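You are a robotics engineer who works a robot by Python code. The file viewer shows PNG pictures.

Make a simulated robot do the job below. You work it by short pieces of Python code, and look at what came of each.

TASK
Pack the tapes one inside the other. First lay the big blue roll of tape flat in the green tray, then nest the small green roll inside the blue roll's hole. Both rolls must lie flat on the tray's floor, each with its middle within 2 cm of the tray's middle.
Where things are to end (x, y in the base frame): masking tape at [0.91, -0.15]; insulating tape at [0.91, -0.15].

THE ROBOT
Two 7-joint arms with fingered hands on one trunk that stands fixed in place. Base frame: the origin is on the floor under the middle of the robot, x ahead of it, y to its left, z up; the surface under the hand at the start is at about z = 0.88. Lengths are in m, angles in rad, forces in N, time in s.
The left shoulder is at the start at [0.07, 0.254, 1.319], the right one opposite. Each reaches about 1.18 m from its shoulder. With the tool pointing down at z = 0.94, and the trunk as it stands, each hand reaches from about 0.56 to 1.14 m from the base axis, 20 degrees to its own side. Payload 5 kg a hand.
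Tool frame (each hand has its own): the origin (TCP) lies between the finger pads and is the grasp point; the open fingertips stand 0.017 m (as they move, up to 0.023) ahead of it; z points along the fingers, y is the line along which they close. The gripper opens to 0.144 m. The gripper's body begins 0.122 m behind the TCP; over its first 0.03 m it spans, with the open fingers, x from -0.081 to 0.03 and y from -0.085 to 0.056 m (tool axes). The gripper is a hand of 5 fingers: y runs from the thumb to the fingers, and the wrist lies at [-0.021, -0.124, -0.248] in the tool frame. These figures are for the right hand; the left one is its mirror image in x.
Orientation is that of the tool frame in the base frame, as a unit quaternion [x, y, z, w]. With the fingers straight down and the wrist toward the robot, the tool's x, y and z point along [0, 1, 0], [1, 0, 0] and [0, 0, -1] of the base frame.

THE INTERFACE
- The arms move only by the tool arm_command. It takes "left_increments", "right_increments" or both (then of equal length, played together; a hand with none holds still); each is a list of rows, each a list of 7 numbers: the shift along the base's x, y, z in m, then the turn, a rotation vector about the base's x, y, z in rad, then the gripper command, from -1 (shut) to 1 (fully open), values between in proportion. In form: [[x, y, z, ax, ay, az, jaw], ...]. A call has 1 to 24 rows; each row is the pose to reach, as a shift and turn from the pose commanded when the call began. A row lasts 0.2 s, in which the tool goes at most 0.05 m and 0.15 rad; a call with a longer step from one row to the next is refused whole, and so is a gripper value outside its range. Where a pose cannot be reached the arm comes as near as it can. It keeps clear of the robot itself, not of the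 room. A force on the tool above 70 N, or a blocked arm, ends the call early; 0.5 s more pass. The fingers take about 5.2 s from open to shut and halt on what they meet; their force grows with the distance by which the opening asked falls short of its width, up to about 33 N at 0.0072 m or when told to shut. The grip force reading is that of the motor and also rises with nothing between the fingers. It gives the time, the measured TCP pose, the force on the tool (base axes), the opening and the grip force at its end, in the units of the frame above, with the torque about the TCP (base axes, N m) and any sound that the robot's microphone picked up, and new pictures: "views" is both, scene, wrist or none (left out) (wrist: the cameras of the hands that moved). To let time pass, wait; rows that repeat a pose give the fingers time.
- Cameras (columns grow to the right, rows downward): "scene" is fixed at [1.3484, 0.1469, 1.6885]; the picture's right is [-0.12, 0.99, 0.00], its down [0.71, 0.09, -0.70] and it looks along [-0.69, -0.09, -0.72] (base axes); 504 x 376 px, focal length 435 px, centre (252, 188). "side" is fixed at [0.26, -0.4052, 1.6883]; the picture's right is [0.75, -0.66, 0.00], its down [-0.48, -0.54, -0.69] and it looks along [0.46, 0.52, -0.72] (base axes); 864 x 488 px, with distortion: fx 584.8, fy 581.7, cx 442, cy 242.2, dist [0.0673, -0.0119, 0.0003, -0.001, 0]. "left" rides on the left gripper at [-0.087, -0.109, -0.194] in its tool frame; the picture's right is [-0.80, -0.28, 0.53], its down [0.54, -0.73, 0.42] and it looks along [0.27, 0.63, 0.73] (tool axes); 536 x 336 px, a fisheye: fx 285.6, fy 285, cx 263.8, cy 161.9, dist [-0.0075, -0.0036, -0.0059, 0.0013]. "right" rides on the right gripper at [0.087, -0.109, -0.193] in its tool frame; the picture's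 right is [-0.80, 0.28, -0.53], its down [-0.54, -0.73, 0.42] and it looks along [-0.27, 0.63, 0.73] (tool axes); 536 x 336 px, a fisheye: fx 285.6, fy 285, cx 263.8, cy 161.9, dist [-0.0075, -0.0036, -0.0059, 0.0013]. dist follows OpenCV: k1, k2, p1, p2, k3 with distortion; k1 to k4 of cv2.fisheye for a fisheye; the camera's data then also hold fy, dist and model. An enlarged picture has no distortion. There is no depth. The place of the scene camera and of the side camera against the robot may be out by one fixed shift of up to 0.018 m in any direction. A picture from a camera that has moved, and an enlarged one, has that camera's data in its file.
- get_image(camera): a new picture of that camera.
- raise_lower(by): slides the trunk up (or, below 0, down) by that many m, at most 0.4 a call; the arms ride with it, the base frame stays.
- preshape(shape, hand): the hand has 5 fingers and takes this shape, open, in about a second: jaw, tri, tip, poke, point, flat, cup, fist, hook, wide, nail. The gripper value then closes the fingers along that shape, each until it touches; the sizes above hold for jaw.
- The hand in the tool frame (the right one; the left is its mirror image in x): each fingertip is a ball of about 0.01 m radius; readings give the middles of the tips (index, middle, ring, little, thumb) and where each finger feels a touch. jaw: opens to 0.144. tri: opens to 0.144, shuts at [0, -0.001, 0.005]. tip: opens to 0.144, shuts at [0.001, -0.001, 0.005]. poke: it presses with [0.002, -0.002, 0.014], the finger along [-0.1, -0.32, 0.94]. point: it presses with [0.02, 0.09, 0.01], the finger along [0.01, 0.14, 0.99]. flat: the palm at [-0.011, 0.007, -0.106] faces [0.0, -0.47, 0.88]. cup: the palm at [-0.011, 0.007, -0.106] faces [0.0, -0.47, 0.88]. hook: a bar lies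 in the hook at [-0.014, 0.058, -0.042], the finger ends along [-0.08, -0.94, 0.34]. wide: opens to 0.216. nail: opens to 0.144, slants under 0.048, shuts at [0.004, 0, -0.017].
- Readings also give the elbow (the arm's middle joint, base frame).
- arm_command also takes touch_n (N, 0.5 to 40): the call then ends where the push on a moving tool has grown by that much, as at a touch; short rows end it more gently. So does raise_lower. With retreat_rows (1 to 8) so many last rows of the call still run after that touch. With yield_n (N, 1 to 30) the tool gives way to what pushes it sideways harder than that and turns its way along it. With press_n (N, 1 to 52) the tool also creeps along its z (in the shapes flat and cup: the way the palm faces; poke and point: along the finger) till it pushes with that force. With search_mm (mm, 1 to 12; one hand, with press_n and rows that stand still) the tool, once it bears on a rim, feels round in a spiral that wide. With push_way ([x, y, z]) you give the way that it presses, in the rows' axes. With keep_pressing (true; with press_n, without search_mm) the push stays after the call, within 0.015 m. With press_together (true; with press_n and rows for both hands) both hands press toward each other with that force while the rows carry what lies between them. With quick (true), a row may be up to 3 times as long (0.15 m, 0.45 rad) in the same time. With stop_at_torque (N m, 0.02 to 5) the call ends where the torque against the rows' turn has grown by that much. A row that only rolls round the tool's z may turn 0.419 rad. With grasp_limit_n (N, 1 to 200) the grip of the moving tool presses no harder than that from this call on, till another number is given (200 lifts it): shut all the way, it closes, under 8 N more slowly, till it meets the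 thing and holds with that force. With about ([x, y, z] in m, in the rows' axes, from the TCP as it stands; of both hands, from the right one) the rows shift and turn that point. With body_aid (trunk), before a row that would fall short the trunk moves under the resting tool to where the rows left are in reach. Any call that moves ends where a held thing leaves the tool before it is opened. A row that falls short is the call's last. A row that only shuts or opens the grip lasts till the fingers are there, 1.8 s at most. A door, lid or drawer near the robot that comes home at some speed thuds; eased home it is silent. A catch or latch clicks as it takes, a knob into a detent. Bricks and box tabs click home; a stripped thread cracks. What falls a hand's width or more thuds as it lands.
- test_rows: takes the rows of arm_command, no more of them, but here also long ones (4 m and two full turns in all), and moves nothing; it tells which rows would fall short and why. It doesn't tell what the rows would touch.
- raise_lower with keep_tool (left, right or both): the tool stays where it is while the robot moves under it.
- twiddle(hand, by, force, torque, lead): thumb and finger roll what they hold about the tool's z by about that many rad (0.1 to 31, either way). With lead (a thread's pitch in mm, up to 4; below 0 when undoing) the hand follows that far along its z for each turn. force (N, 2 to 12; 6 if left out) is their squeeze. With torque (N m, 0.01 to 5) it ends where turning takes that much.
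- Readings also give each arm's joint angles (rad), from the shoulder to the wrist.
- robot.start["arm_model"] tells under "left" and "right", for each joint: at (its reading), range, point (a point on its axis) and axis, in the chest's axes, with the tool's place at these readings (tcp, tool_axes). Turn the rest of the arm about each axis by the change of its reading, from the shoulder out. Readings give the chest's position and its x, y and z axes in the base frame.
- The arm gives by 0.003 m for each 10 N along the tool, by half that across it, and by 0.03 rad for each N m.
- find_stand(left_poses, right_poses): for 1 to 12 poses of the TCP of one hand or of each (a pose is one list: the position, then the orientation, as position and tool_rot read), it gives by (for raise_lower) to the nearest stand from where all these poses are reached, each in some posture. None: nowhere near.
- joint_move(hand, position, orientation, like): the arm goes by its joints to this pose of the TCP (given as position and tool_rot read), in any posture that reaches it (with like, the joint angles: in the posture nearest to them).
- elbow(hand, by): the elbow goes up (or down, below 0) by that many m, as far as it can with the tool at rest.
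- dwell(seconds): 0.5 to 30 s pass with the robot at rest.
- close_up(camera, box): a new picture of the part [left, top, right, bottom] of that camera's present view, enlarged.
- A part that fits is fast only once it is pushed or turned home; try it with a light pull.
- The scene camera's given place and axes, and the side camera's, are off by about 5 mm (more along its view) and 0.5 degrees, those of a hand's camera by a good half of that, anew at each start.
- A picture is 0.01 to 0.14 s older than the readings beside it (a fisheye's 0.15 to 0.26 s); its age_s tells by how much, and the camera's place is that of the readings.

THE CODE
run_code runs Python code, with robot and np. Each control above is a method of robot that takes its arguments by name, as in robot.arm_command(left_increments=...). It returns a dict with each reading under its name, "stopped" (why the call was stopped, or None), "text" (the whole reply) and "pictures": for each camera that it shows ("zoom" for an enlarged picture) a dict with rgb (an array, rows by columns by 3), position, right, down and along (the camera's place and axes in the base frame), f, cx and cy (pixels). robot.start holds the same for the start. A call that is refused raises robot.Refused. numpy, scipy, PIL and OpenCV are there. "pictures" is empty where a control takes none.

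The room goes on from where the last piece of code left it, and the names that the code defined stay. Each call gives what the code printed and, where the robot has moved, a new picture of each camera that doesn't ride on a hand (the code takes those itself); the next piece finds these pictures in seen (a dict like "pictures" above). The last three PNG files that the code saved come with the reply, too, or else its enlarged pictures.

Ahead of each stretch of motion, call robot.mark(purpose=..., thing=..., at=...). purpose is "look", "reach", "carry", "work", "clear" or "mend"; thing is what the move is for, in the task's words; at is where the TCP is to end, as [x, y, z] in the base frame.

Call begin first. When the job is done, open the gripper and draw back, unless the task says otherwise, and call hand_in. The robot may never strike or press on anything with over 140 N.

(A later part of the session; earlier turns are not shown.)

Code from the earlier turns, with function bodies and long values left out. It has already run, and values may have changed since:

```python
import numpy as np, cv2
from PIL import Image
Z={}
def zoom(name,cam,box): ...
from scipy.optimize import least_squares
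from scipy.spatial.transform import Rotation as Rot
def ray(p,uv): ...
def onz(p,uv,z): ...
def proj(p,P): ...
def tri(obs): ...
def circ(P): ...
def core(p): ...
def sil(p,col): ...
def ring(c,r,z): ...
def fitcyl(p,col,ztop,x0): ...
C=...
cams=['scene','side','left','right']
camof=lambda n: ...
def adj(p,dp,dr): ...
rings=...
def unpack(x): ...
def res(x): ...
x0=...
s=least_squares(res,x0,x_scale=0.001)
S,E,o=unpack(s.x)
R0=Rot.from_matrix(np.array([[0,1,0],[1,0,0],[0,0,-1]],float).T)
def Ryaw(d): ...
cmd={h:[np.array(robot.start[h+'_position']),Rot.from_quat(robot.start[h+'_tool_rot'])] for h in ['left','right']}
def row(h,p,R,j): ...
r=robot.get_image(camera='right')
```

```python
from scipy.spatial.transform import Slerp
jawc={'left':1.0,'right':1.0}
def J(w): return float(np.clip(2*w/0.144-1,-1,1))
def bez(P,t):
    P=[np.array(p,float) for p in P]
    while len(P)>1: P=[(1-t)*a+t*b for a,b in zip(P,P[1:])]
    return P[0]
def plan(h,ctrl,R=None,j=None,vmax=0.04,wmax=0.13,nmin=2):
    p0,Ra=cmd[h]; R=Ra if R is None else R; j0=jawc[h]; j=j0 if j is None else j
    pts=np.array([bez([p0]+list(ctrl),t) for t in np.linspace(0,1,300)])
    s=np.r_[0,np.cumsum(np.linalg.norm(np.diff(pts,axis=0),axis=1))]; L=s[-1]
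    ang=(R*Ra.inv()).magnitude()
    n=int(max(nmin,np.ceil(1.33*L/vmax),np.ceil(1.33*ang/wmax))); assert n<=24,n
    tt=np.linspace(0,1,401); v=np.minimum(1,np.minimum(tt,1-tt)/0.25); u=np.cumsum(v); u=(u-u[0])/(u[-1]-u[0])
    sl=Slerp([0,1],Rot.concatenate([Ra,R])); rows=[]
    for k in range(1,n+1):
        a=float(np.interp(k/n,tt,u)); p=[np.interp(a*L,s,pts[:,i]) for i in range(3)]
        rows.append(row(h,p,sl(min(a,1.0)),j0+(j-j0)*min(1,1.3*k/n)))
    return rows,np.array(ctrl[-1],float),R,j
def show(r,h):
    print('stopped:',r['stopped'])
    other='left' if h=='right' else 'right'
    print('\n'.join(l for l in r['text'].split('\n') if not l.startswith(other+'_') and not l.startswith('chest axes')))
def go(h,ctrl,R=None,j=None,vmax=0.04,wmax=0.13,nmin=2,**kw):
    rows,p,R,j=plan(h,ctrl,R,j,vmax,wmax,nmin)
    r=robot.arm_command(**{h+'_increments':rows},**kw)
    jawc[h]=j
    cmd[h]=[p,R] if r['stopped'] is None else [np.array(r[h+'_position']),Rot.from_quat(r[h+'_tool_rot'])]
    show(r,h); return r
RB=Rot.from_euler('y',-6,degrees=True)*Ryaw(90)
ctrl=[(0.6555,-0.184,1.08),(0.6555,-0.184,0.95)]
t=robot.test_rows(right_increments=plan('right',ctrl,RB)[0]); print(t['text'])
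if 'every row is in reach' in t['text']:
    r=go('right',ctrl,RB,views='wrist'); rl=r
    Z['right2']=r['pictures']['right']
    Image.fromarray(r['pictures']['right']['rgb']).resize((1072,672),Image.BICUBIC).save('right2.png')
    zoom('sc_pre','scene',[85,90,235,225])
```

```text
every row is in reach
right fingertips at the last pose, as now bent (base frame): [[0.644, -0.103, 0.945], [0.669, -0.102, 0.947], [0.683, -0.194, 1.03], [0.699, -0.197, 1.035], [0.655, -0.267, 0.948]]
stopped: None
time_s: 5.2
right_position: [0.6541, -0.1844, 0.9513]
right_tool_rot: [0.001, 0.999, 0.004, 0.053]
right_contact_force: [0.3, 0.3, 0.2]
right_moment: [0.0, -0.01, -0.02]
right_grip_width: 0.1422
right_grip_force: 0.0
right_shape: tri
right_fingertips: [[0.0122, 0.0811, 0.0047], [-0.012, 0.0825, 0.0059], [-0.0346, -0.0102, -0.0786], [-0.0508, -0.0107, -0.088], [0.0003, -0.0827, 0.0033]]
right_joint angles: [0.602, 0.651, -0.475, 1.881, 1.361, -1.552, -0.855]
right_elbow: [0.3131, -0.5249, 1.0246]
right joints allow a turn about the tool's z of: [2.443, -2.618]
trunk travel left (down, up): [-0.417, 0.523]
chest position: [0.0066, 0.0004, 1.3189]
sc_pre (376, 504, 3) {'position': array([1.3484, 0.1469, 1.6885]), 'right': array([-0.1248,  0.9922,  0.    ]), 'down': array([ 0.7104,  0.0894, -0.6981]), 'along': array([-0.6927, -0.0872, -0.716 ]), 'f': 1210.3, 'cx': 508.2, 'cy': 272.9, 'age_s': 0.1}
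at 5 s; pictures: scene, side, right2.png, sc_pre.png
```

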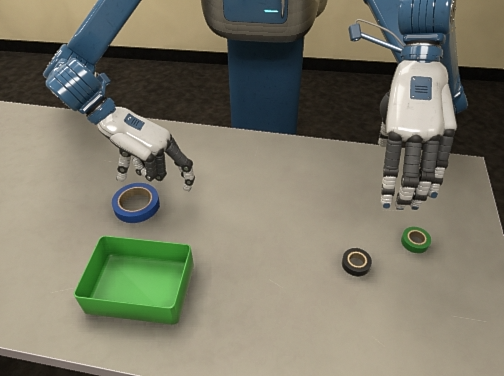

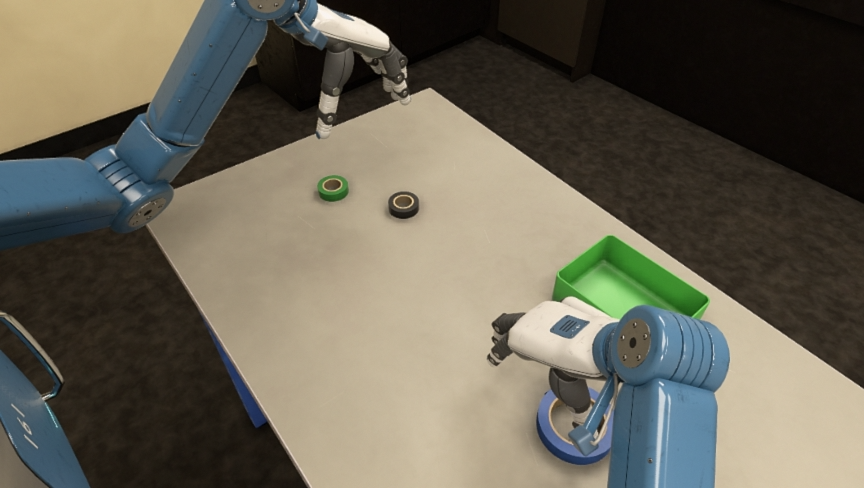

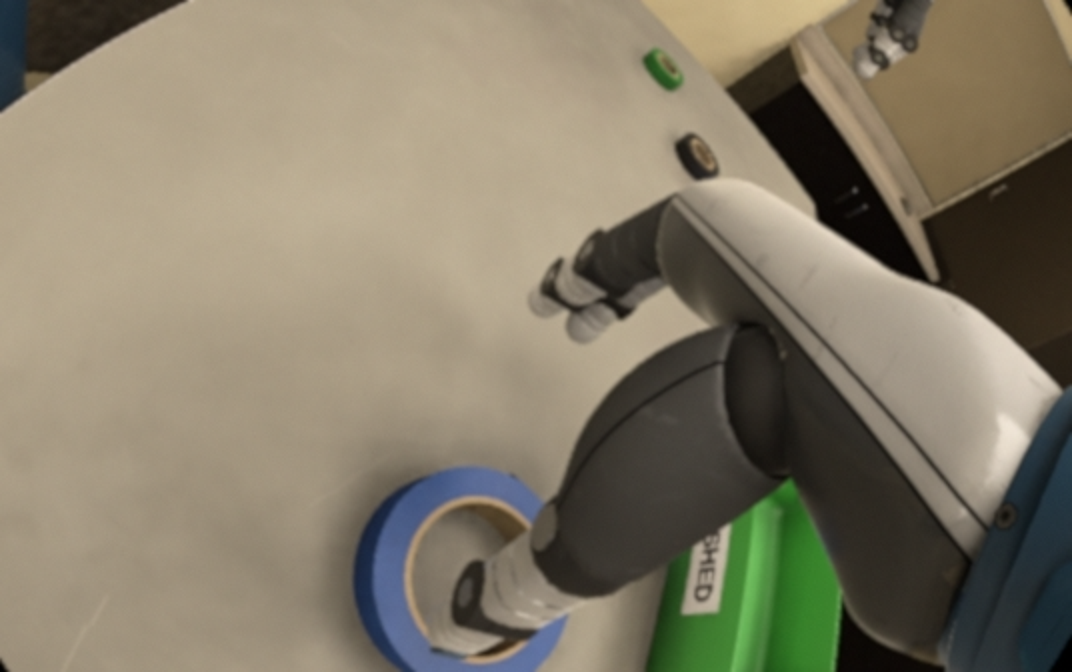

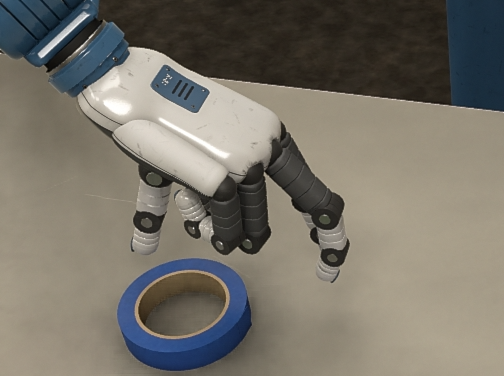

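```python
def A(n): return adj(Z[n],*E[camof(n)])
import io,contextlib
def zq(n,c,b):
    with contextlib.redirect_stdout(io.StringIO()): zoom(n,c,b)
zq('sc_blue2','scene',[96,168,176,238])
zq('sd_blue2','side',[520,375,630,480])
zq('r_blue2','right',[165,220,295,336])
p=A('sc_blue2'); print([circ(onz(p,c,0.903)) for c in core(p)])
p=A('sc_pre'); print([circ(onz(p,c,0.903)) for c in core(p)])
c2=circ(onz(A('sc_blue2'),core(Z['sc_blue2'])[0],0.903))[0]
def overlay(n,rs,pts=[],sc=1.5):
    p=A(n); im=cv2.resize(p['rgb'],None,fx=sc,fy=sc,interpolation=cv2.INTER_CUBIC)
    for c,r_,z in rs:
        for u in proj(p,ring(c,r_,z))[::2]: cv2.circle(im,(int((u[0]+.5)*sc),int((u[1]+.5)*sc)),1,(255,0,0),-1)
    for P in pts:
        u=proj(p,P)[0]; d=np.dot(P-p['position'],p['along'])
        cv2.circle(im,(int((u[0]+.5)*sc),int((u[1]+.5)*sc)),int(0.01*p['f']/d*sc),(255,255,0),1)
    Image.fromarray(im).save(n+'.png')
def tips(r,h): return Rot.from_quat(r[h+'_tool_rot']).apply(r[h+'_fingertips'])+r[h+'_position']
for n in ['sc_pre','sd_blue2','r_blue2']: overlay(n,[(c2,0.0403,0.903),(c2,0.0556,0.903)],tips(rl,'right'))
```

```text
[(array([ 0.6876, -0.2342]), np.float64(0.04007693377597235), np.float64(0.0002017123038022876)), (array([ 0.6876, -0.2342]), np.float64(0.03828750654501375), np.float64(0.0002096106013491319))]
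[(array([ 0.6869, -0.2337]), np.float64(0.03818561904819459), np.float64(0.0005094050259536577)), (array([ 0.6879, -0.2349]), np.float64(0.03839631960633112), np.float64(0.00048654227944342057))]
at 5 s; pictures: sc_pre.png, sd_blue2.png, r_blue2.png
```

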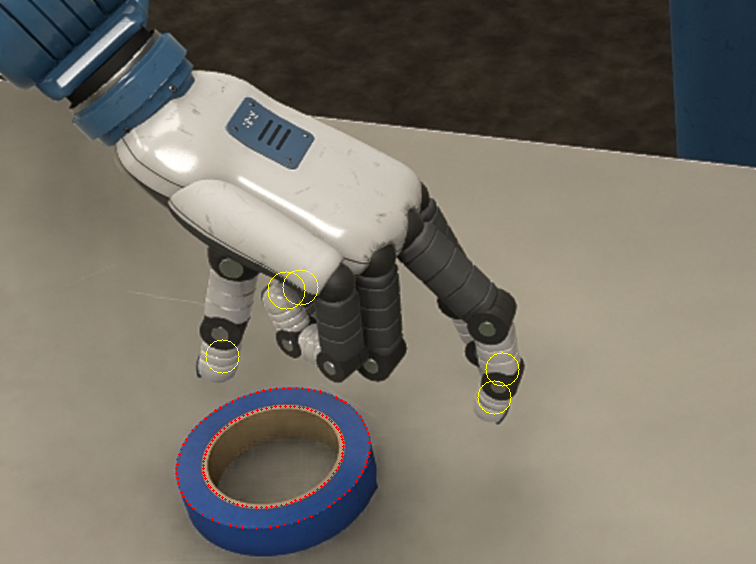

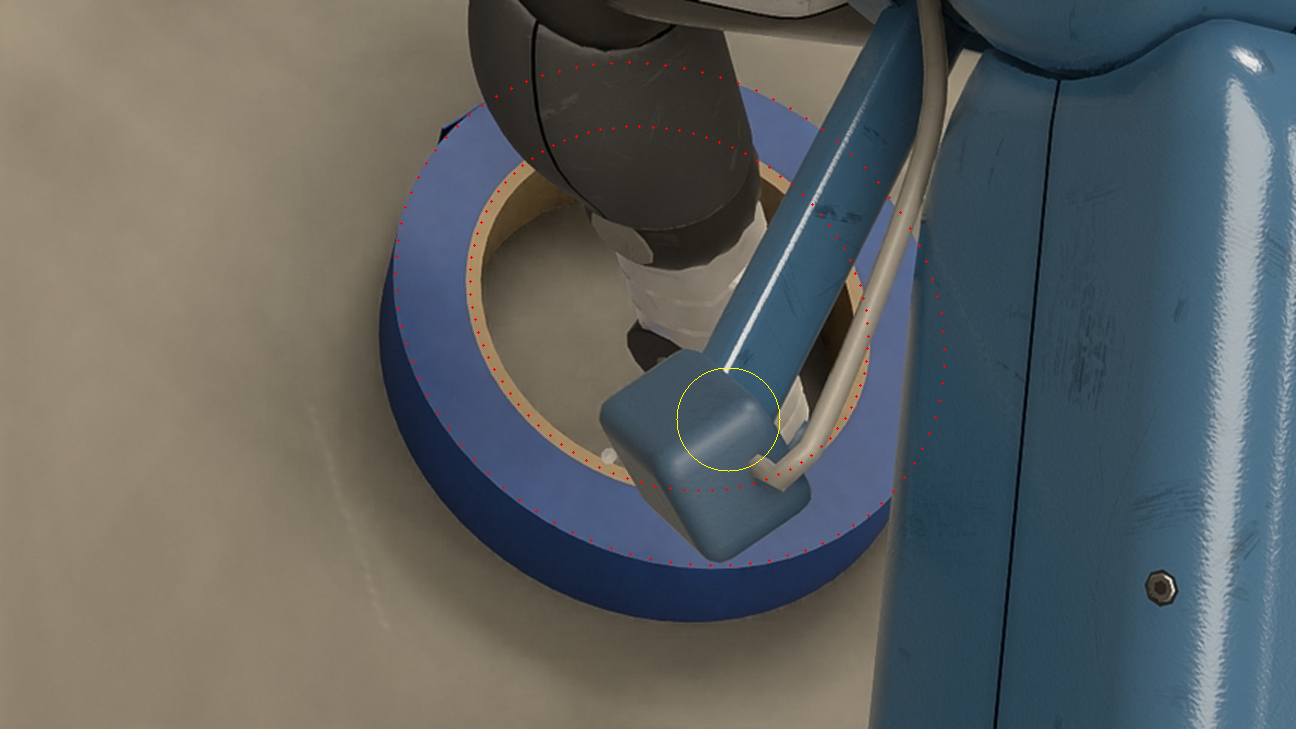

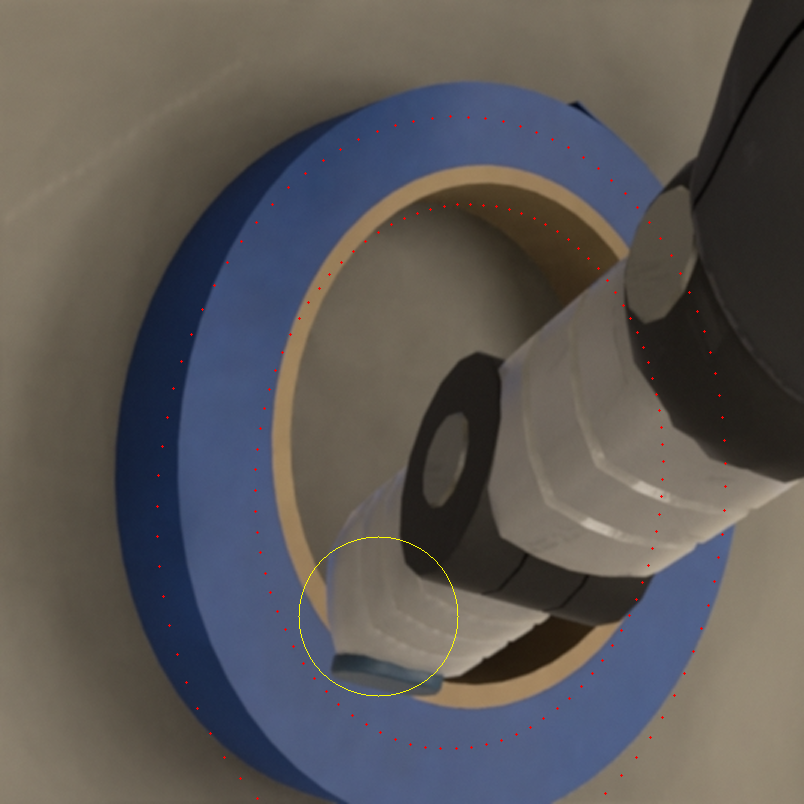

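```python
zq('r_tips','right',[250,125,320,185])
zq('sd_rtips','side',[470,320,530,375])
zq('sd_ltips','side',[305,75,425,145])
def A0(n): return Z[n] if camof(n) in('left','right') else adj(Z[n],*E[camof(n)])
A=A0
overlay('r_tips',[],tips(rl,'right')[:2],1)
overlay('sd_rtips',[],tips(rl,'right')[:2],1)
overlay('sd_ltips',[],tips(rl,'left'),1)
```

```text
at 5 s; pictures: r_tips.png, sd_rtips.png, sd_ltips.png
```

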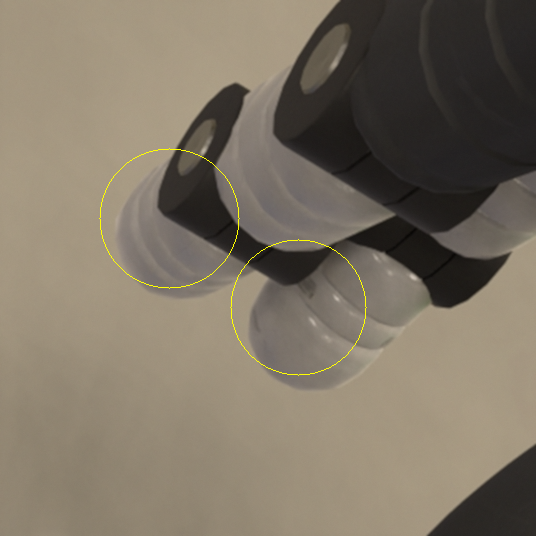

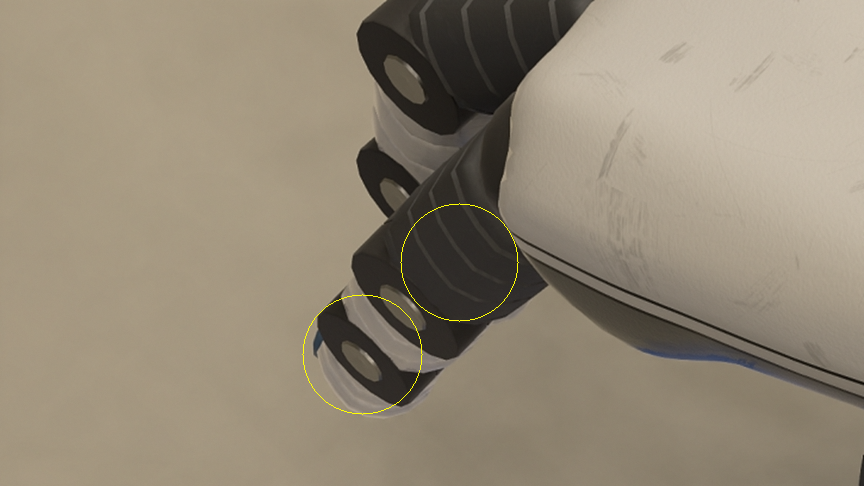

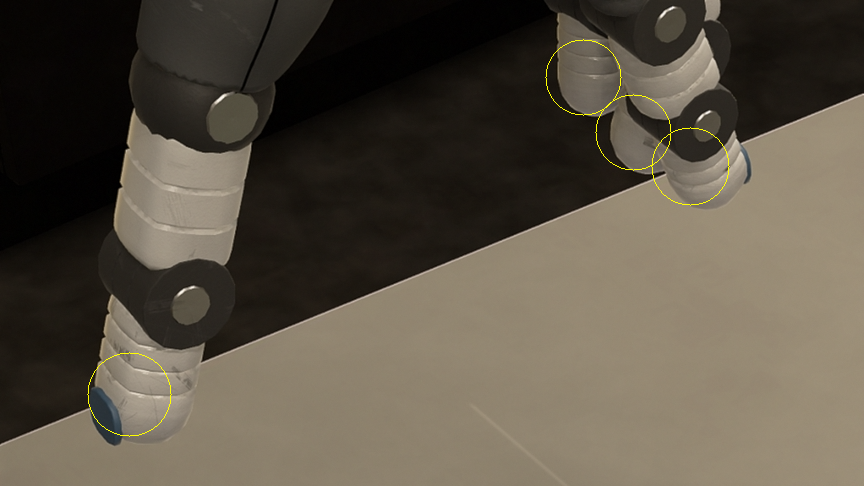

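```python
zq('sc_ltips','scene',[372,170,448,220])
zq('l_tips','left',[190,120,275,190])
zq('l_thumb','left',[265,275,335,336])
overlay('sc_ltips',[],tips(rl,'left')[:4],1)
overlay('l_tips',[],tips(rl,'left')[:3],1)
overlay('l_thumb',[],tips(rl,'left')[4:],1)
zq('r_thumb','right',[200,275,270,336]); overlay('r_thumb',[],tips(rl,'right')[4:],1)
im=np.hstack([np.array(Image.open(n+'.png')) for n in ['l_thumb','r_thumb']])
import os; os.remove('l_thumb.png'); os.remove('r_thumb.png')
Image.fromarray(im).save('thumbs.png')
```

```text
at 5 s; pictures: sc_ltips.png, l_tips.png, thumbs.png
```

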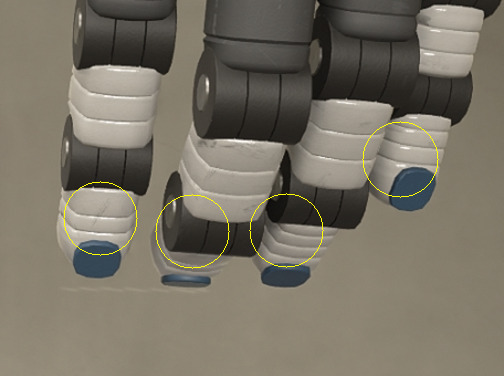

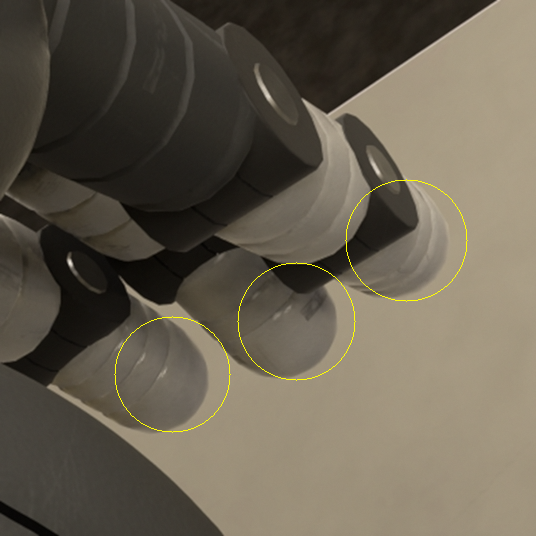

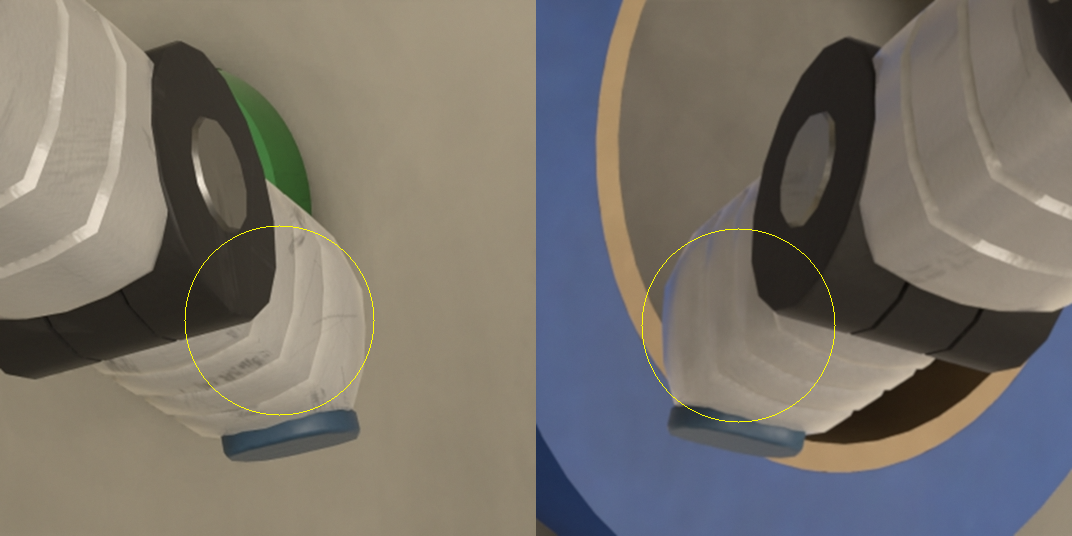

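```python
def adj2(p,dp,dr):
    M=np.c_[p['right'],p['down'],p['along']]
    return adj(p,M@dp,M@dr)
TL=tips(rl,'left'); TR=tips(rl,'right')
known=[('r_tips',(184,232),TR[0],.001),('r_tips',(314,325),TR[1],.001),('r_thumb',(225,325),TR[4],.0012),
('l_tips',(390,236),TL[0],.001),('l_tips',(281,321),TL[1],.001),('l_tips',(153,377),TL[2],.001),('l_thumb',(268,325),TL[4],.0012),
('sd_ltips',(146,398),TL[4],.0012),('sd_ltips',(706,170),TL[0],.0012),('sd_ltips',(648,137),TL[1],.0012),('sd_rtips',(378,360),TR[0],.0012),
('sc_ltips',(95,232),TL[0],.0012),('sc_ltips',(187,243),TL[1],.0012),('sc_pre',(145,242.5),TR[4],.0012),('sc_pre',(327,270),TR[1],.0012)]
rings['sc_blue2']=core(Z['sc_blue2'])[0][::12]
rings['r_blue2']=np.array([(484,165),(400,195),(330,265),(285,360),(272,440),(283,530),(310,590),(480,709),(560,685),(560,187),(610,228)])/1.5
rings['sd_blue2']=np.array([(520,164),(487,203),(467,265),(474,330),(505,395),(560,452),(620,483),(785,180),(862,290)])/1.5
HB,HG=0.0243,0.0192
def unpack(x):
    return x[:3],{c:(x[3+6*i:6+6*i],x[6+6*i:9+6*i]) for i,c in enumerate(cams)},x[27:]
def Ax(n,S,E):
    p=adj2(Z[n],*E[camof(n)])
    if camof(n) in('scene','side'): p['position']=p['position']+S
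    return p
def res(x):
    S,E,o=unpack(x); r=[]; zt=o[0]
    ob={'blue':(o[1:3],o[3],zt+HB),'green':(o[4:6],o[6],zt+HG),'black':(o[7:9],o[6],zt+HG),'blue2':(o[18:20],o[3],zt+HB)}
    for n,c in rings.items():
        p=Ax(n,S,E); cc,rr,z=ob[n.split('_')[1]]
        P=onz(p,c,z); r+=list((np.linalg.norm(P[:,:2]-cc,axis=1)-rr)/(0.0005*np.sqrt(len(c))))
    for i,(k,oo) in enumerate(C.items()):
        X=np.r_[o[10+2*i:12+2*i],o[9]]
        for n,uv in oo: r+=list((onz(Ax(n,S,E),uv,X[2])[0,:2]-X[:2])/0.0015)
    for n,uv,X,sg in known:
        p=Ax(n,S,E); r+=list(np.cross(X-p['position'],ray(p,uv)[0])/sg)
    r+=list(S/0.012); r.append(max(0,np.linalg.norm(S)-0.018)/0.0005)
    for i in range(4):
        r+=list(x[3+6*i:6+6*i]/np.array([1,1,1.5])/(0.004 if i<2 else 0.002)); r+=list(x[6+6*i:9+6*i]/(0.006 if i<2 else 0.0035))
    r.append((zt-0.88)/0.004)
    return np.array(r)
s=least_squares(res,np.r_[x0,0.688,-0.234],x_scale=0.001); S,E,o=unpack(s.x); xs=s.x
print(S,E,o,s.cost,sep='\n')
print(np.sqrt(np.diag(np.linalg.inv(s.jac.T@s.jac)))[27:])
def A(n): return Ax(n,S,E)
# knuckles of the tucked fingers in the tool frame
Rt=Rot.from_quat(rl['right_tool_rot']); pt=np.array(rl['right_position'])
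def ontool(n,uv,xt,Rt,pt):
    p=A(n); o_=Rt.inv().apply(p['position']-pt); d=Rt.inv().apply(ray(p,uv)[0]); return o_+d*(xt-o_[0])/d[0]
print('little PIP',ontool('sc_pre',(220,245),-0.070,Rt,pt),'ring PIP',ontool('sc_pre',(247,244),-0.048,Rt,pt),'mid PIP',ontool('sc_pre',(324,219),-0.025,Rt,pt),'mid DIP',ontool('sc_pre',(332,257),-0.023,Rt,pt))
```

```text
[ 0.011  -0.0021 -0.0032]
{'scene': (array([-0.0001,  0.0014, -0.0026]), array([-0.0033, -0.0037,  0.0018])), 'side': (array([-0.0002,  0.0006, -0.0008]), array([0.0055, 0.0036, 0.0008])), 'left': (array([ 0.0016, -0.0001,  0.0007]), array([-0.0008,  0.0033,  0.0012])), 'right': (array([-0.001 , -0.0019, -0.0047]), array([ 0.0011, -0.0052, -0.    ]))}
[ 0.8811  0.6528 -0.1821  0.0404  0.7156  0.4363  0.0202  0.7935  0.2998
  0.9498  0.838  -0.0558  0.9795 -0.0558  0.9793 -0.2469  0.8375 -0.2468
  0.6842 -0.233 ]
14.499258794756214
[0.0008 0.0007 0.0006 0.0002 0.001  0.0012 0.0002 0.0008 0.0008 0.001
 0.001  0.001  0.0011 0.0011 0.0013 0.0013 0.001  0.001  0.0006 0.0006]
little PIP [-0.07    0.0166 -0.0591] ring PIP [-0.048   0.0298 -0.0441] mid PIP [-0.025   0.0891 -0.058 ] mid DIP [-0.023   0.0914 -0.0169]
at 5 s; pictures: none, as the robot has not moved
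```

```python
ZT=0.881; BLUE=np.array([0.6842,-0.233]); GREEN=np.array([0.7156,0.4363]); TRAY=np.array([0.9086,-0.1513])
robot.mark(purpose='reach',thing='big blue roll of tape',at=[0.684,-0.233,0.902])
r=go('right',[(0.6842,-0.233,0.95),(0.6842,-0.233,0.95),(0.6842,-0.233,0.9015)],j=J(0.137),vmax=0.018,views='wrist'); rl=r
zq('sc_g','scene',[75,140,195,240]); overlay('sc_g',[(BLUE,0.0403,ZT+HB),(BLUE,0.0556,ZT+HB)],tips(rl,'right')[[0,1,4]])
zq('r_g','right',[160,110,380,336]); overlay('r_g',[(BLUE,0.0403,ZT+HB),(BLUE,0.0556,ZT+HB)],tips(rl,'right')[[0,1,4]])
```

```text
stopped: None
time_s: 7.1
right_position: [0.6827, -0.2325, 0.9037]
right_tool_rot: [0.001, 0.999, 0.004, 0.053]
right_contact_force: [0.6, 0.1, -0.1]
right_moment: [0.0, 0.01, 0.03]
right_grip_width: 0.1371
right_grip_force: 0.1
right_shape: tri
right_fingertips: [[0.0137, 0.0788, 0.0057], [-0.0134, 0.0792, 0.006], [-0.0346, -0.0102, -0.0786], [-0.0508, -0.0107, -0.088], [0.0002, -0.0801, 0.0025]]
right_joint angles: [0.569, 0.675, -0.463, 1.749, 1.379, -1.508, -1.018]
right_elbow: [0.2953, -0.5349, 1.0203]
right joints allow a turn about the tool's z of: [2.793, -2.443]
trunk travel left (down, up): [-0.417, 0.523]
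chest position: [0.0067, 0.0002, 1.3189]
at 7 s; pictures: scene, side, sc_g.png, r_g.png
```

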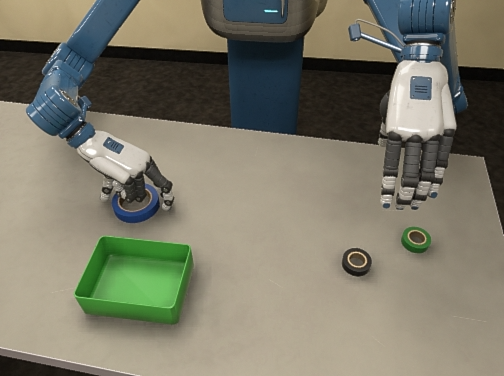

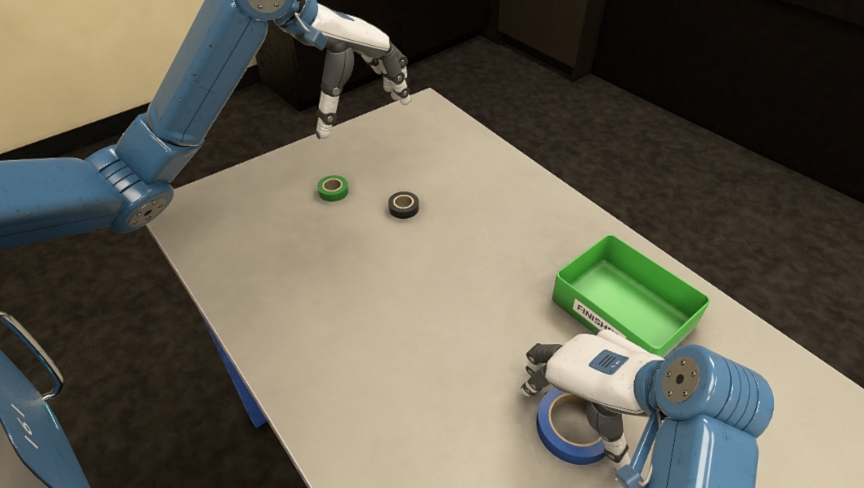

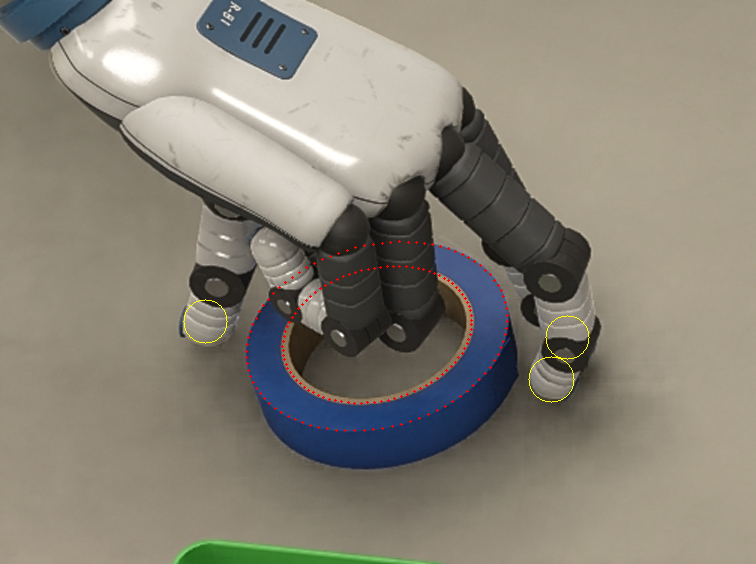

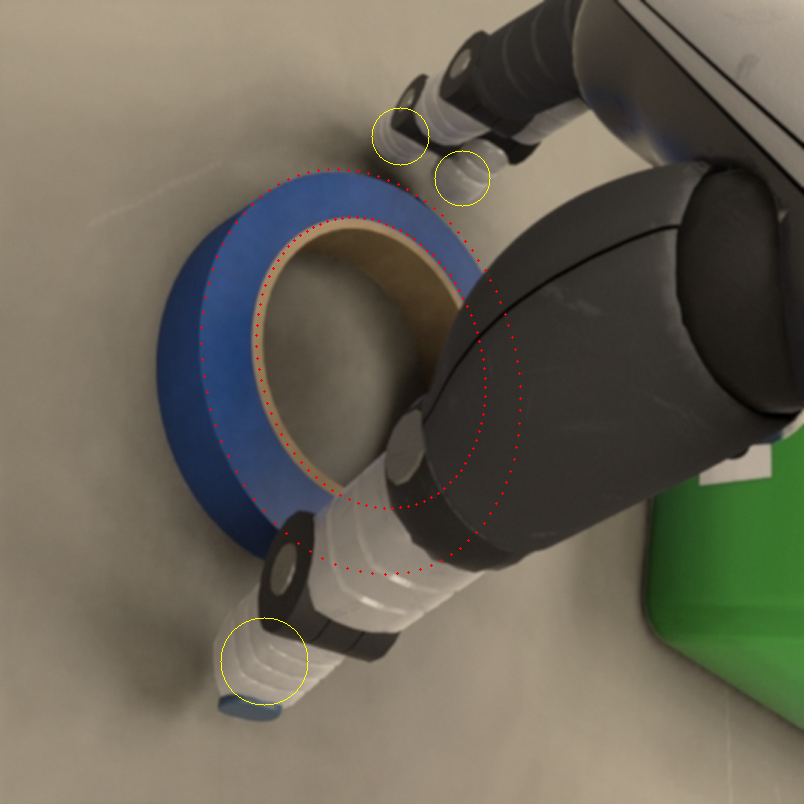

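```python
def rows_to(h,L,**kw):
    r=robot.arm_command(**{h+'_increments':[row(h,p,R,j) for p,R,j in L]},**kw)
    jawc[h]=L[-1][2]
    cmd[h]=[np.array(L[-1][0],float),L[-1][1]] if r['stopped'] is None else [np.array(r[h+'_position']),Rot.from_quat(r[h+'_tool_rot'])]
    show(r,h); return r
pg=(0.685,-0.233,0.8985)
r=rows_to('right',[(pg,RB,J(0.131)),(pg,RB,J(0.098))],grasp_limit_n=12); rl=r
zq('sc_g','scene',[75,140,195,240]); overlay('sc_g',[(BLUE,0.0403,ZT+HB),(BLUE,0.0556,ZT+HB)],tips(rl,'right')[[0,1,4]])
zq('r_g','right',[160,110,380,336]); overlay('r_g',[(BLUE,0.0403,ZT+HB),(BLUE,0.0556,ZT+HB)],tips(rl,'right')[[0,1,4]])
```

```text
stopped: None
time_s: 9.0
right_position: [0.6841, -0.2313, 0.8979]
right_tool_rot: [0.001, 0.999, 0.002, 0.053]
right_contact_force: [0.1, 0.4, 1.0]
right_moment: [-0.02, -0.01, -0.01]
right_grip_width: 0.1045
right_grip_force: 12.2
right_shape: tri
right_fingertips: [[0.0125, 0.061, 0.0065], [-0.0138, 0.0611, 0.0054], [-0.0351, -0.0102, -0.0858], [-0.0503, -0.0102, -0.0942], [-0.0001, -0.064, 0.0056]]
right_touch: [[0.0099, 0.0533, 0.0061], [-0.0106, 0.0524, 0.0052], -, -, [-0.002, -0.0561, 0.0055]]
right_joint angles: [0.569, 0.674, -0.466, 1.742, 1.375, -1.504, -1.025]
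right_elbow: [0.298, -0.5351, 1.0207]
right joints allow a turn about the tool's z of: [2.793, -2.443]
trunk travel left (down, up): [-0.417, 0.523]
chest position: [0.0066, 0.0002, 1.3189]
at 9 s; pictures: scene, side, sc_g.png, r_g.png
```

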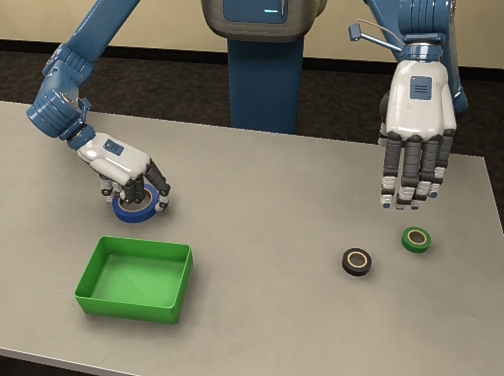

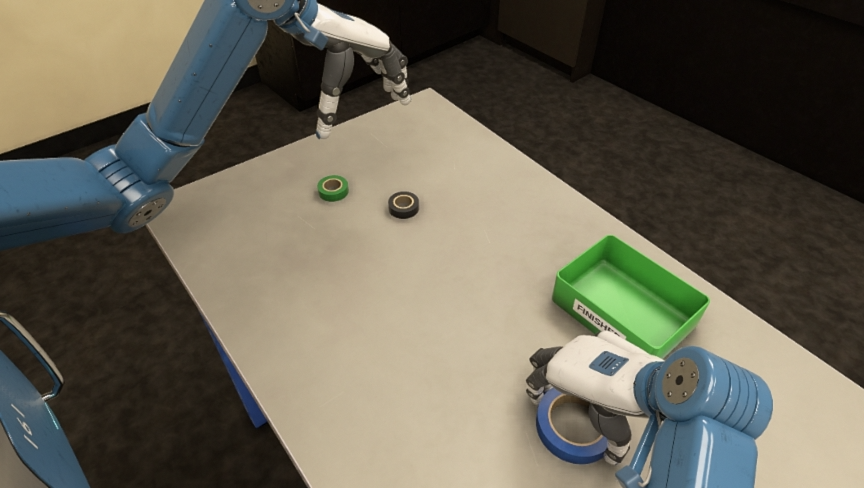

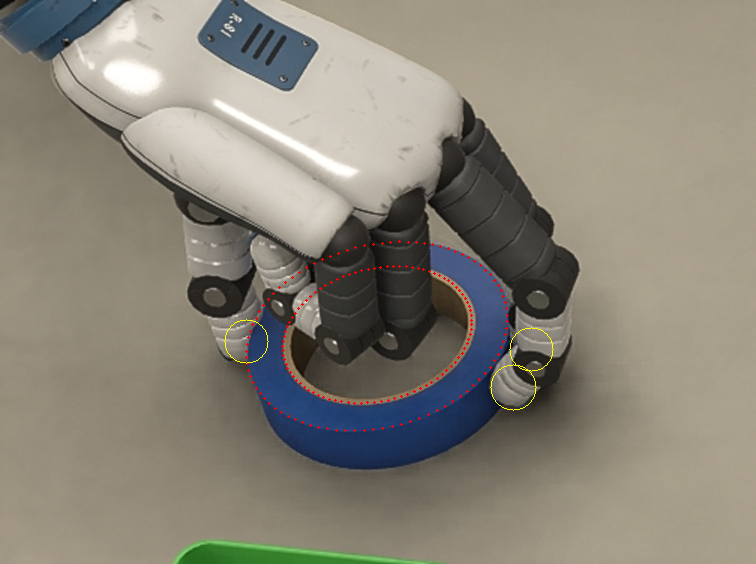

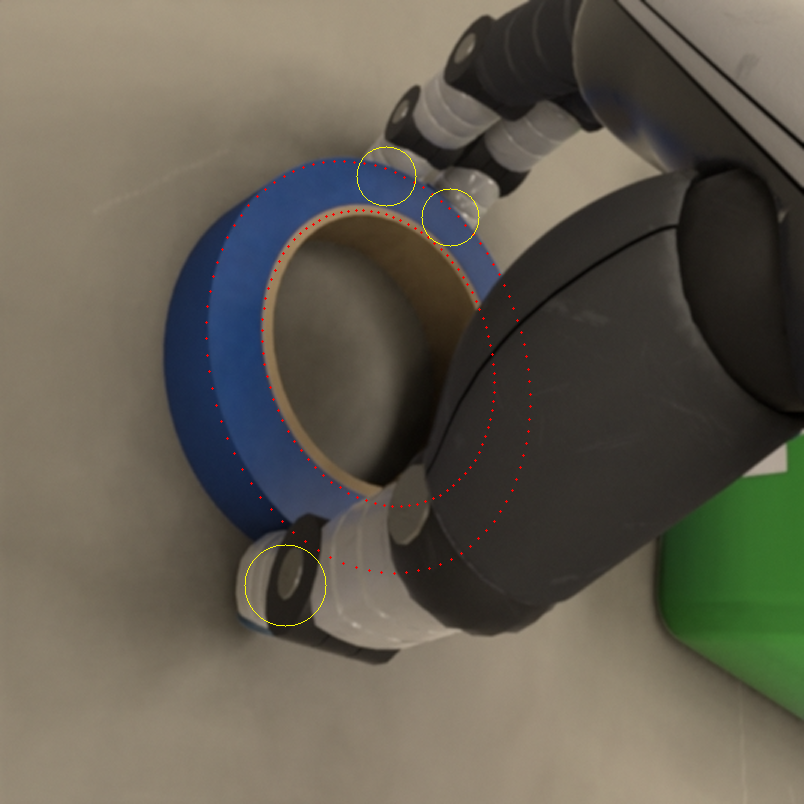

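```python
Rt=Rot.from_quat(rl['right_tool_rot']); pt=np.array(rl['right_position']); grasp_b=(pt,Rt)
for nm,uv,xt in [('thumb IP',(212,297),-0.011),('thumb MCP',(200,205),-0.013),('mid PIP',(538,298),-0.026),('mid DIP',(536,365),-0.024),('little PIP',(331,348),-0.070),('ring PIP',(384,340),-0.048),('little DIP',(278,305),-0.066)]:
    q=ontool('sc_g',np.array(uv)/1.5,xt,Rt,pt); print(nm,q,'base rel',Rt.apply(q))
zq('sc_tray2','scene',[60,220,210,335])
p=A('sc_tray2')
for nm,uv in [('inner -y',(101,150)),('inner +y',(405,187)),('inner near',(290,69)),('inner far',(215,266))]: print(nm,onz(p,uv,0.9498))
```

```text
thumb IP [-0.011  -0.0676 -0.0285] base rel [ 0.0078 -0.0678  0.0292]
thumb MCP [-0.013  -0.0605 -0.0809] base rel [ 0.0043 -0.0608  0.0816]
mid PIP [-0.026   0.0839 -0.058 ] base rel [0.0199 0.0836 0.0608]
mid DIP [-0.024   0.0773 -0.0185] base rel [0.022  0.0772 0.0213]
little PIP [-0.07    0.0124 -0.0609] base rel [0.0632 0.012  0.068 ]
ring PIP [-0.048   0.0243 -0.0473] base rel [0.0428 0.0241 0.0522]
little DIP [-0.066  -0.0076 -0.0777] base rel [ 0.0574 -0.0081  0.0843]
inner -y [[ 0.9117 -0.2463  0.9498]]
inner +y [[ 0.9145 -0.0541  0.9498]]
inner near [[ 0.8371 -0.1489  0.9498]]
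inner far [[ 0.9798 -0.1504  0.9498]]
at 9 s; pictures: sc_tray2.png
```

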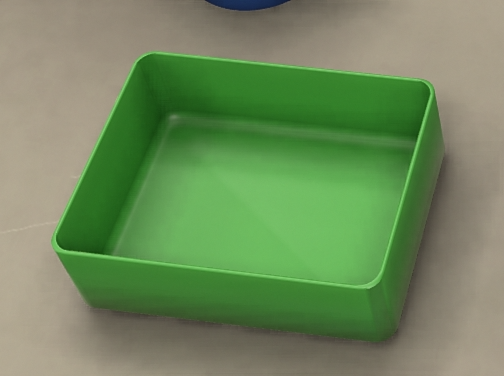

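```python
robot.mark(purpose='carry',thing='big blue roll of tape',at=[0.908,-0.155,0.901])
ctrl=[(0.685,-0.233,1.02),(0.908,-0.1555,1.04),(0.908,-0.1555,0.978)]
t=robot.test_rows(right_increments=plan('right',ctrl,vmax=0.032)[0]); print(t['text'])
if 'every row is in reach' in t['text']:
    r=go('right',ctrl,vmax=0.032); rl=r
    cb=np.array(r['right_position'])-grasp_b[0]+np.r_[BLUE,ZT+HB]; print(cb)
    zq('sc_g','scene',[40,160,220,335]); overlay('sc_g',[(cb,0.0403,cb[2]),(cb,0.0556,cb[2])],tips(rl,'right')[[0,1,4]])
    zq('r_g','right',[130,90,400,336]); overlay('r_g',[(cb,0.0403,cb[2]),(cb,0.0556,cb[2])],tips(rl,'right')[[0,1,4]])
```

```text
every row is in reach
right fingertips at the last pose, as now bent (base frame): [[0.896, -0.095, 0.972], [0.921, -0.095, 0.975], [0.934, -0.166, 1.067], [0.948, -0.166, 1.078], [0.908, -0.22, 0.974]]
stopped: None
time_s: 12.1
right_position: [0.9071, -0.1556, 0.9777]
right_tool_rot: [0.0, 0.999, 0.0, 0.052]
right_contact_force: [-1.0, 0.0, -0.3]
right_moment: [0.0, -0.04, -0.02]
right_grip_width: 0.1057
right_grip_force: 11.7
right_shape: tri
right_fingertips: [[0.0122, 0.06, 0.0062], [-0.0137, 0.0602, 0.0049], [-0.0356, -0.0067, -0.0927], [-0.0522, -0.0071, -0.1006], [0.0002, -0.0647, 0.0049]]
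right_touch: [[0.0099, 0.0526, 0.0059], [-0.0111, 0.0515, 0.0049], -, -, [-0.0019, -0.0557, 0.0046]]
right_joint angles: [1.093, 0.312, -0.609, 0.965, 1.293, -1.55, -1.241]
right_elbow: [0.487, -0.3788, 1.1396]
right joints allow a turn about the tool's z of: [3.84, -0.524]
trunk travel left (down, up): [-0.417, 0.523]
chest position: [0.0088, 0.0006, 1.3199]
[ 0.9072 -0.1573  0.9851]
at 12 s; pictures: scene, side, sc_g.png, r_g.png
```

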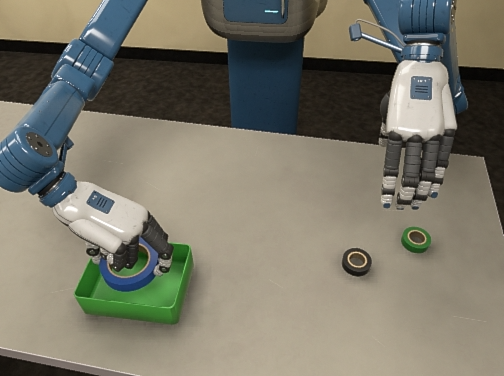

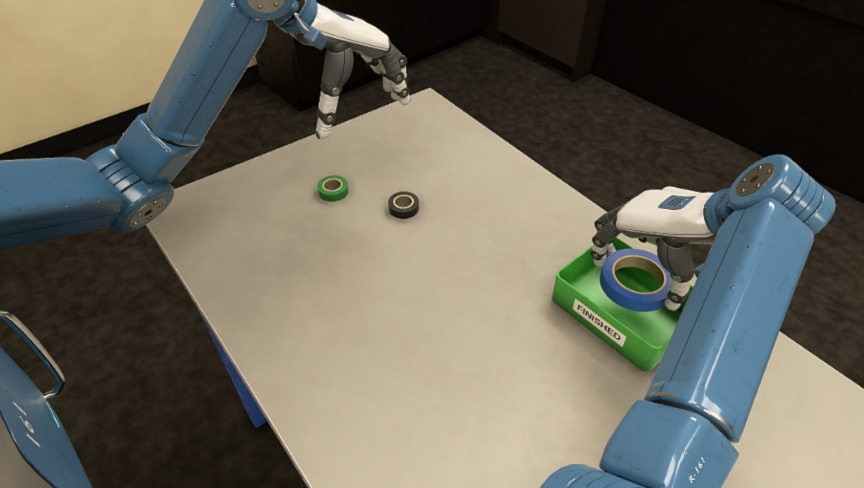

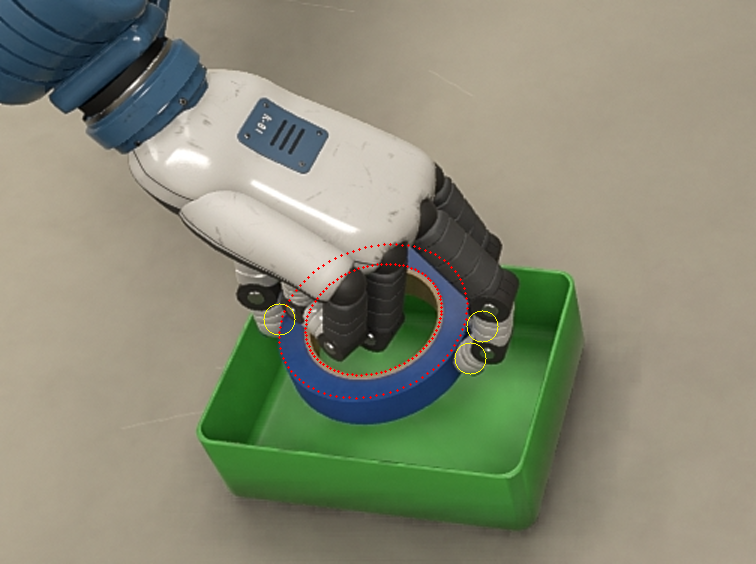

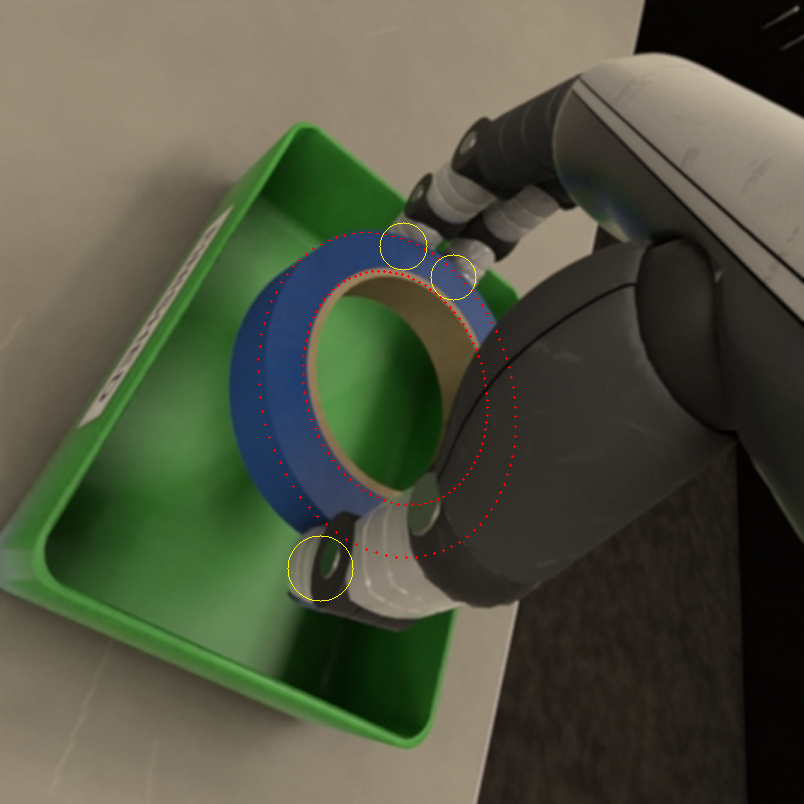

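```python
zq('sd_h','side',[585,235,695,320])
def fit3(obs,r0,c0):
    def res(x):
        n=np.array([x[3],x[4],1.0]); n/=np.linalg.norm(n); out=[]
        for nm,uv in obs:
            p=A(nm); d=ray(p,uv); t=((x[:3]-p['position'])@n)/(d@n); P=p['position']+d*t[:,None]
            out+=list((np.linalg.norm(P-x[:3],axis=1)-r0)/0.0005/np.sqrt(len(d)))
        return out
    s=least_squares(res,np.r_[c0,0,0],x_scale=[.001]*3+[.02]*2); return s.x,s.cost
print(fit3([('sd_h',core(Z['sd_h'])[0][::6]),('r_g',np.array([(385,267),(345,279),(318,315),(308,365),(315,420),(338,465),(375,494),(425,279),(460,312),(478,345)])/1.5)],0.0404,cb))
p=A('r_g')
for nm,uv in [('inner -y',(230,665)),('inner +y',(365,172)),('inner near',(165,325)),('inner far',(440,660))]: print(nm,onz(p,np.array(uv)/1.5,0.9498))
overlay('sd_h',[(cb,0.0403,cb[2]),(cb,0.0556,cb[2])],tips(rl,'right')[[0,1,4]],1)
```

```text
(array([ 0.9073, -0.1566,  0.9861,  0.0446, -0.0232]), np.float64(4.179824581070353))
inner -y [[ 0.9023 -0.2496  0.9498]]
inner +y [[ 0.8739 -0.056   0.9498]]
inner near [[ 0.8333 -0.171   0.9498]]
inner far [[ 0.9799 -0.2228  0.9498]]
at 12 s; pictures: sd_h.png
```

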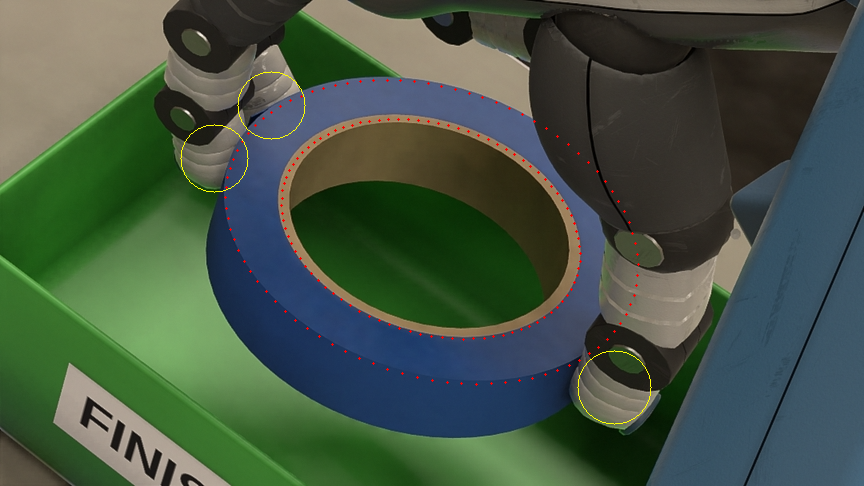

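```python
RB2=Rot.from_euler('y',-2,degrees=True)*RB
r=go('right',[(0.908,-0.1562,0.897)],RB2,vmax=0.008,touch_n=2.5); rl=r
cb=np.array(r['right_position'])-grasp_b[0]+np.r_[BLUE,ZT+HB]; print(cb)
zq('sc_g','scene',[50,190,220,335]); overlay('sc_g',[(cb,0.0403,cb[2]),(cb,0.0556,cb[2])],tips(rl,'right')[[0,1,4]])
zq('r_g','right',[130,90,400,336]); overlay('r_g',[(cb,0.0403,cb[2]),(cb,0.0556,cb[2])],tips(rl,'right')[[0,1,4]])
```

```text
stopped: stopped in row 14 (right hand): the force on the tool changed by as much as was asked; the commanded pose now lies on the row's line, as far along as the tool got
time_s: 16.2
right_position: [0.908, -0.1553, 0.902]
right_tool_rot: [0.0, 0.998, 0.002, 0.069]
right_contact_force: [0.0, -0.5, 1.0]
right_moment: [0.03, 0.07, 0.01]
right_grip_width: 0.1071
right_grip_force: 12.3
right_shape: tri
right_fingertips: [[0.0122, 0.06, 0.0062], [-0.0131, 0.0606, 0.0063], [-0.0361, -0.0056, -0.0933], [-0.0517, -0.0063, -0.0995], [0.0007, -0.0657, 0.0053]]
right_touch: [[0.0108, 0.0535, 0.0073], [-0.0117, 0.052, 0.0049], -, -, [-0.001, -0.0557, 0.0048]]
right_joint angles: [1.009, 0.305, -0.607, 0.939, 1.267, -1.452, -1.33]
right_elbow: [0.4656, -0.3744, 1.0988]
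right joints allow a turn about the tool's z of: [3.84, -0.524]
trunk travel left (down, up): [-0.417, 0.523]
chest position: [0.0086, 0.0006, 1.3199]
stopped in row 14 (right hand): the force on the tool changed by as much as was asked; the commanded pose now lies on the row's line, as far along as the tool got
[ 0.9081 -0.157   0.9094]
at 16 s; pictures: scene, side, sc_g.png, r_g.png
```

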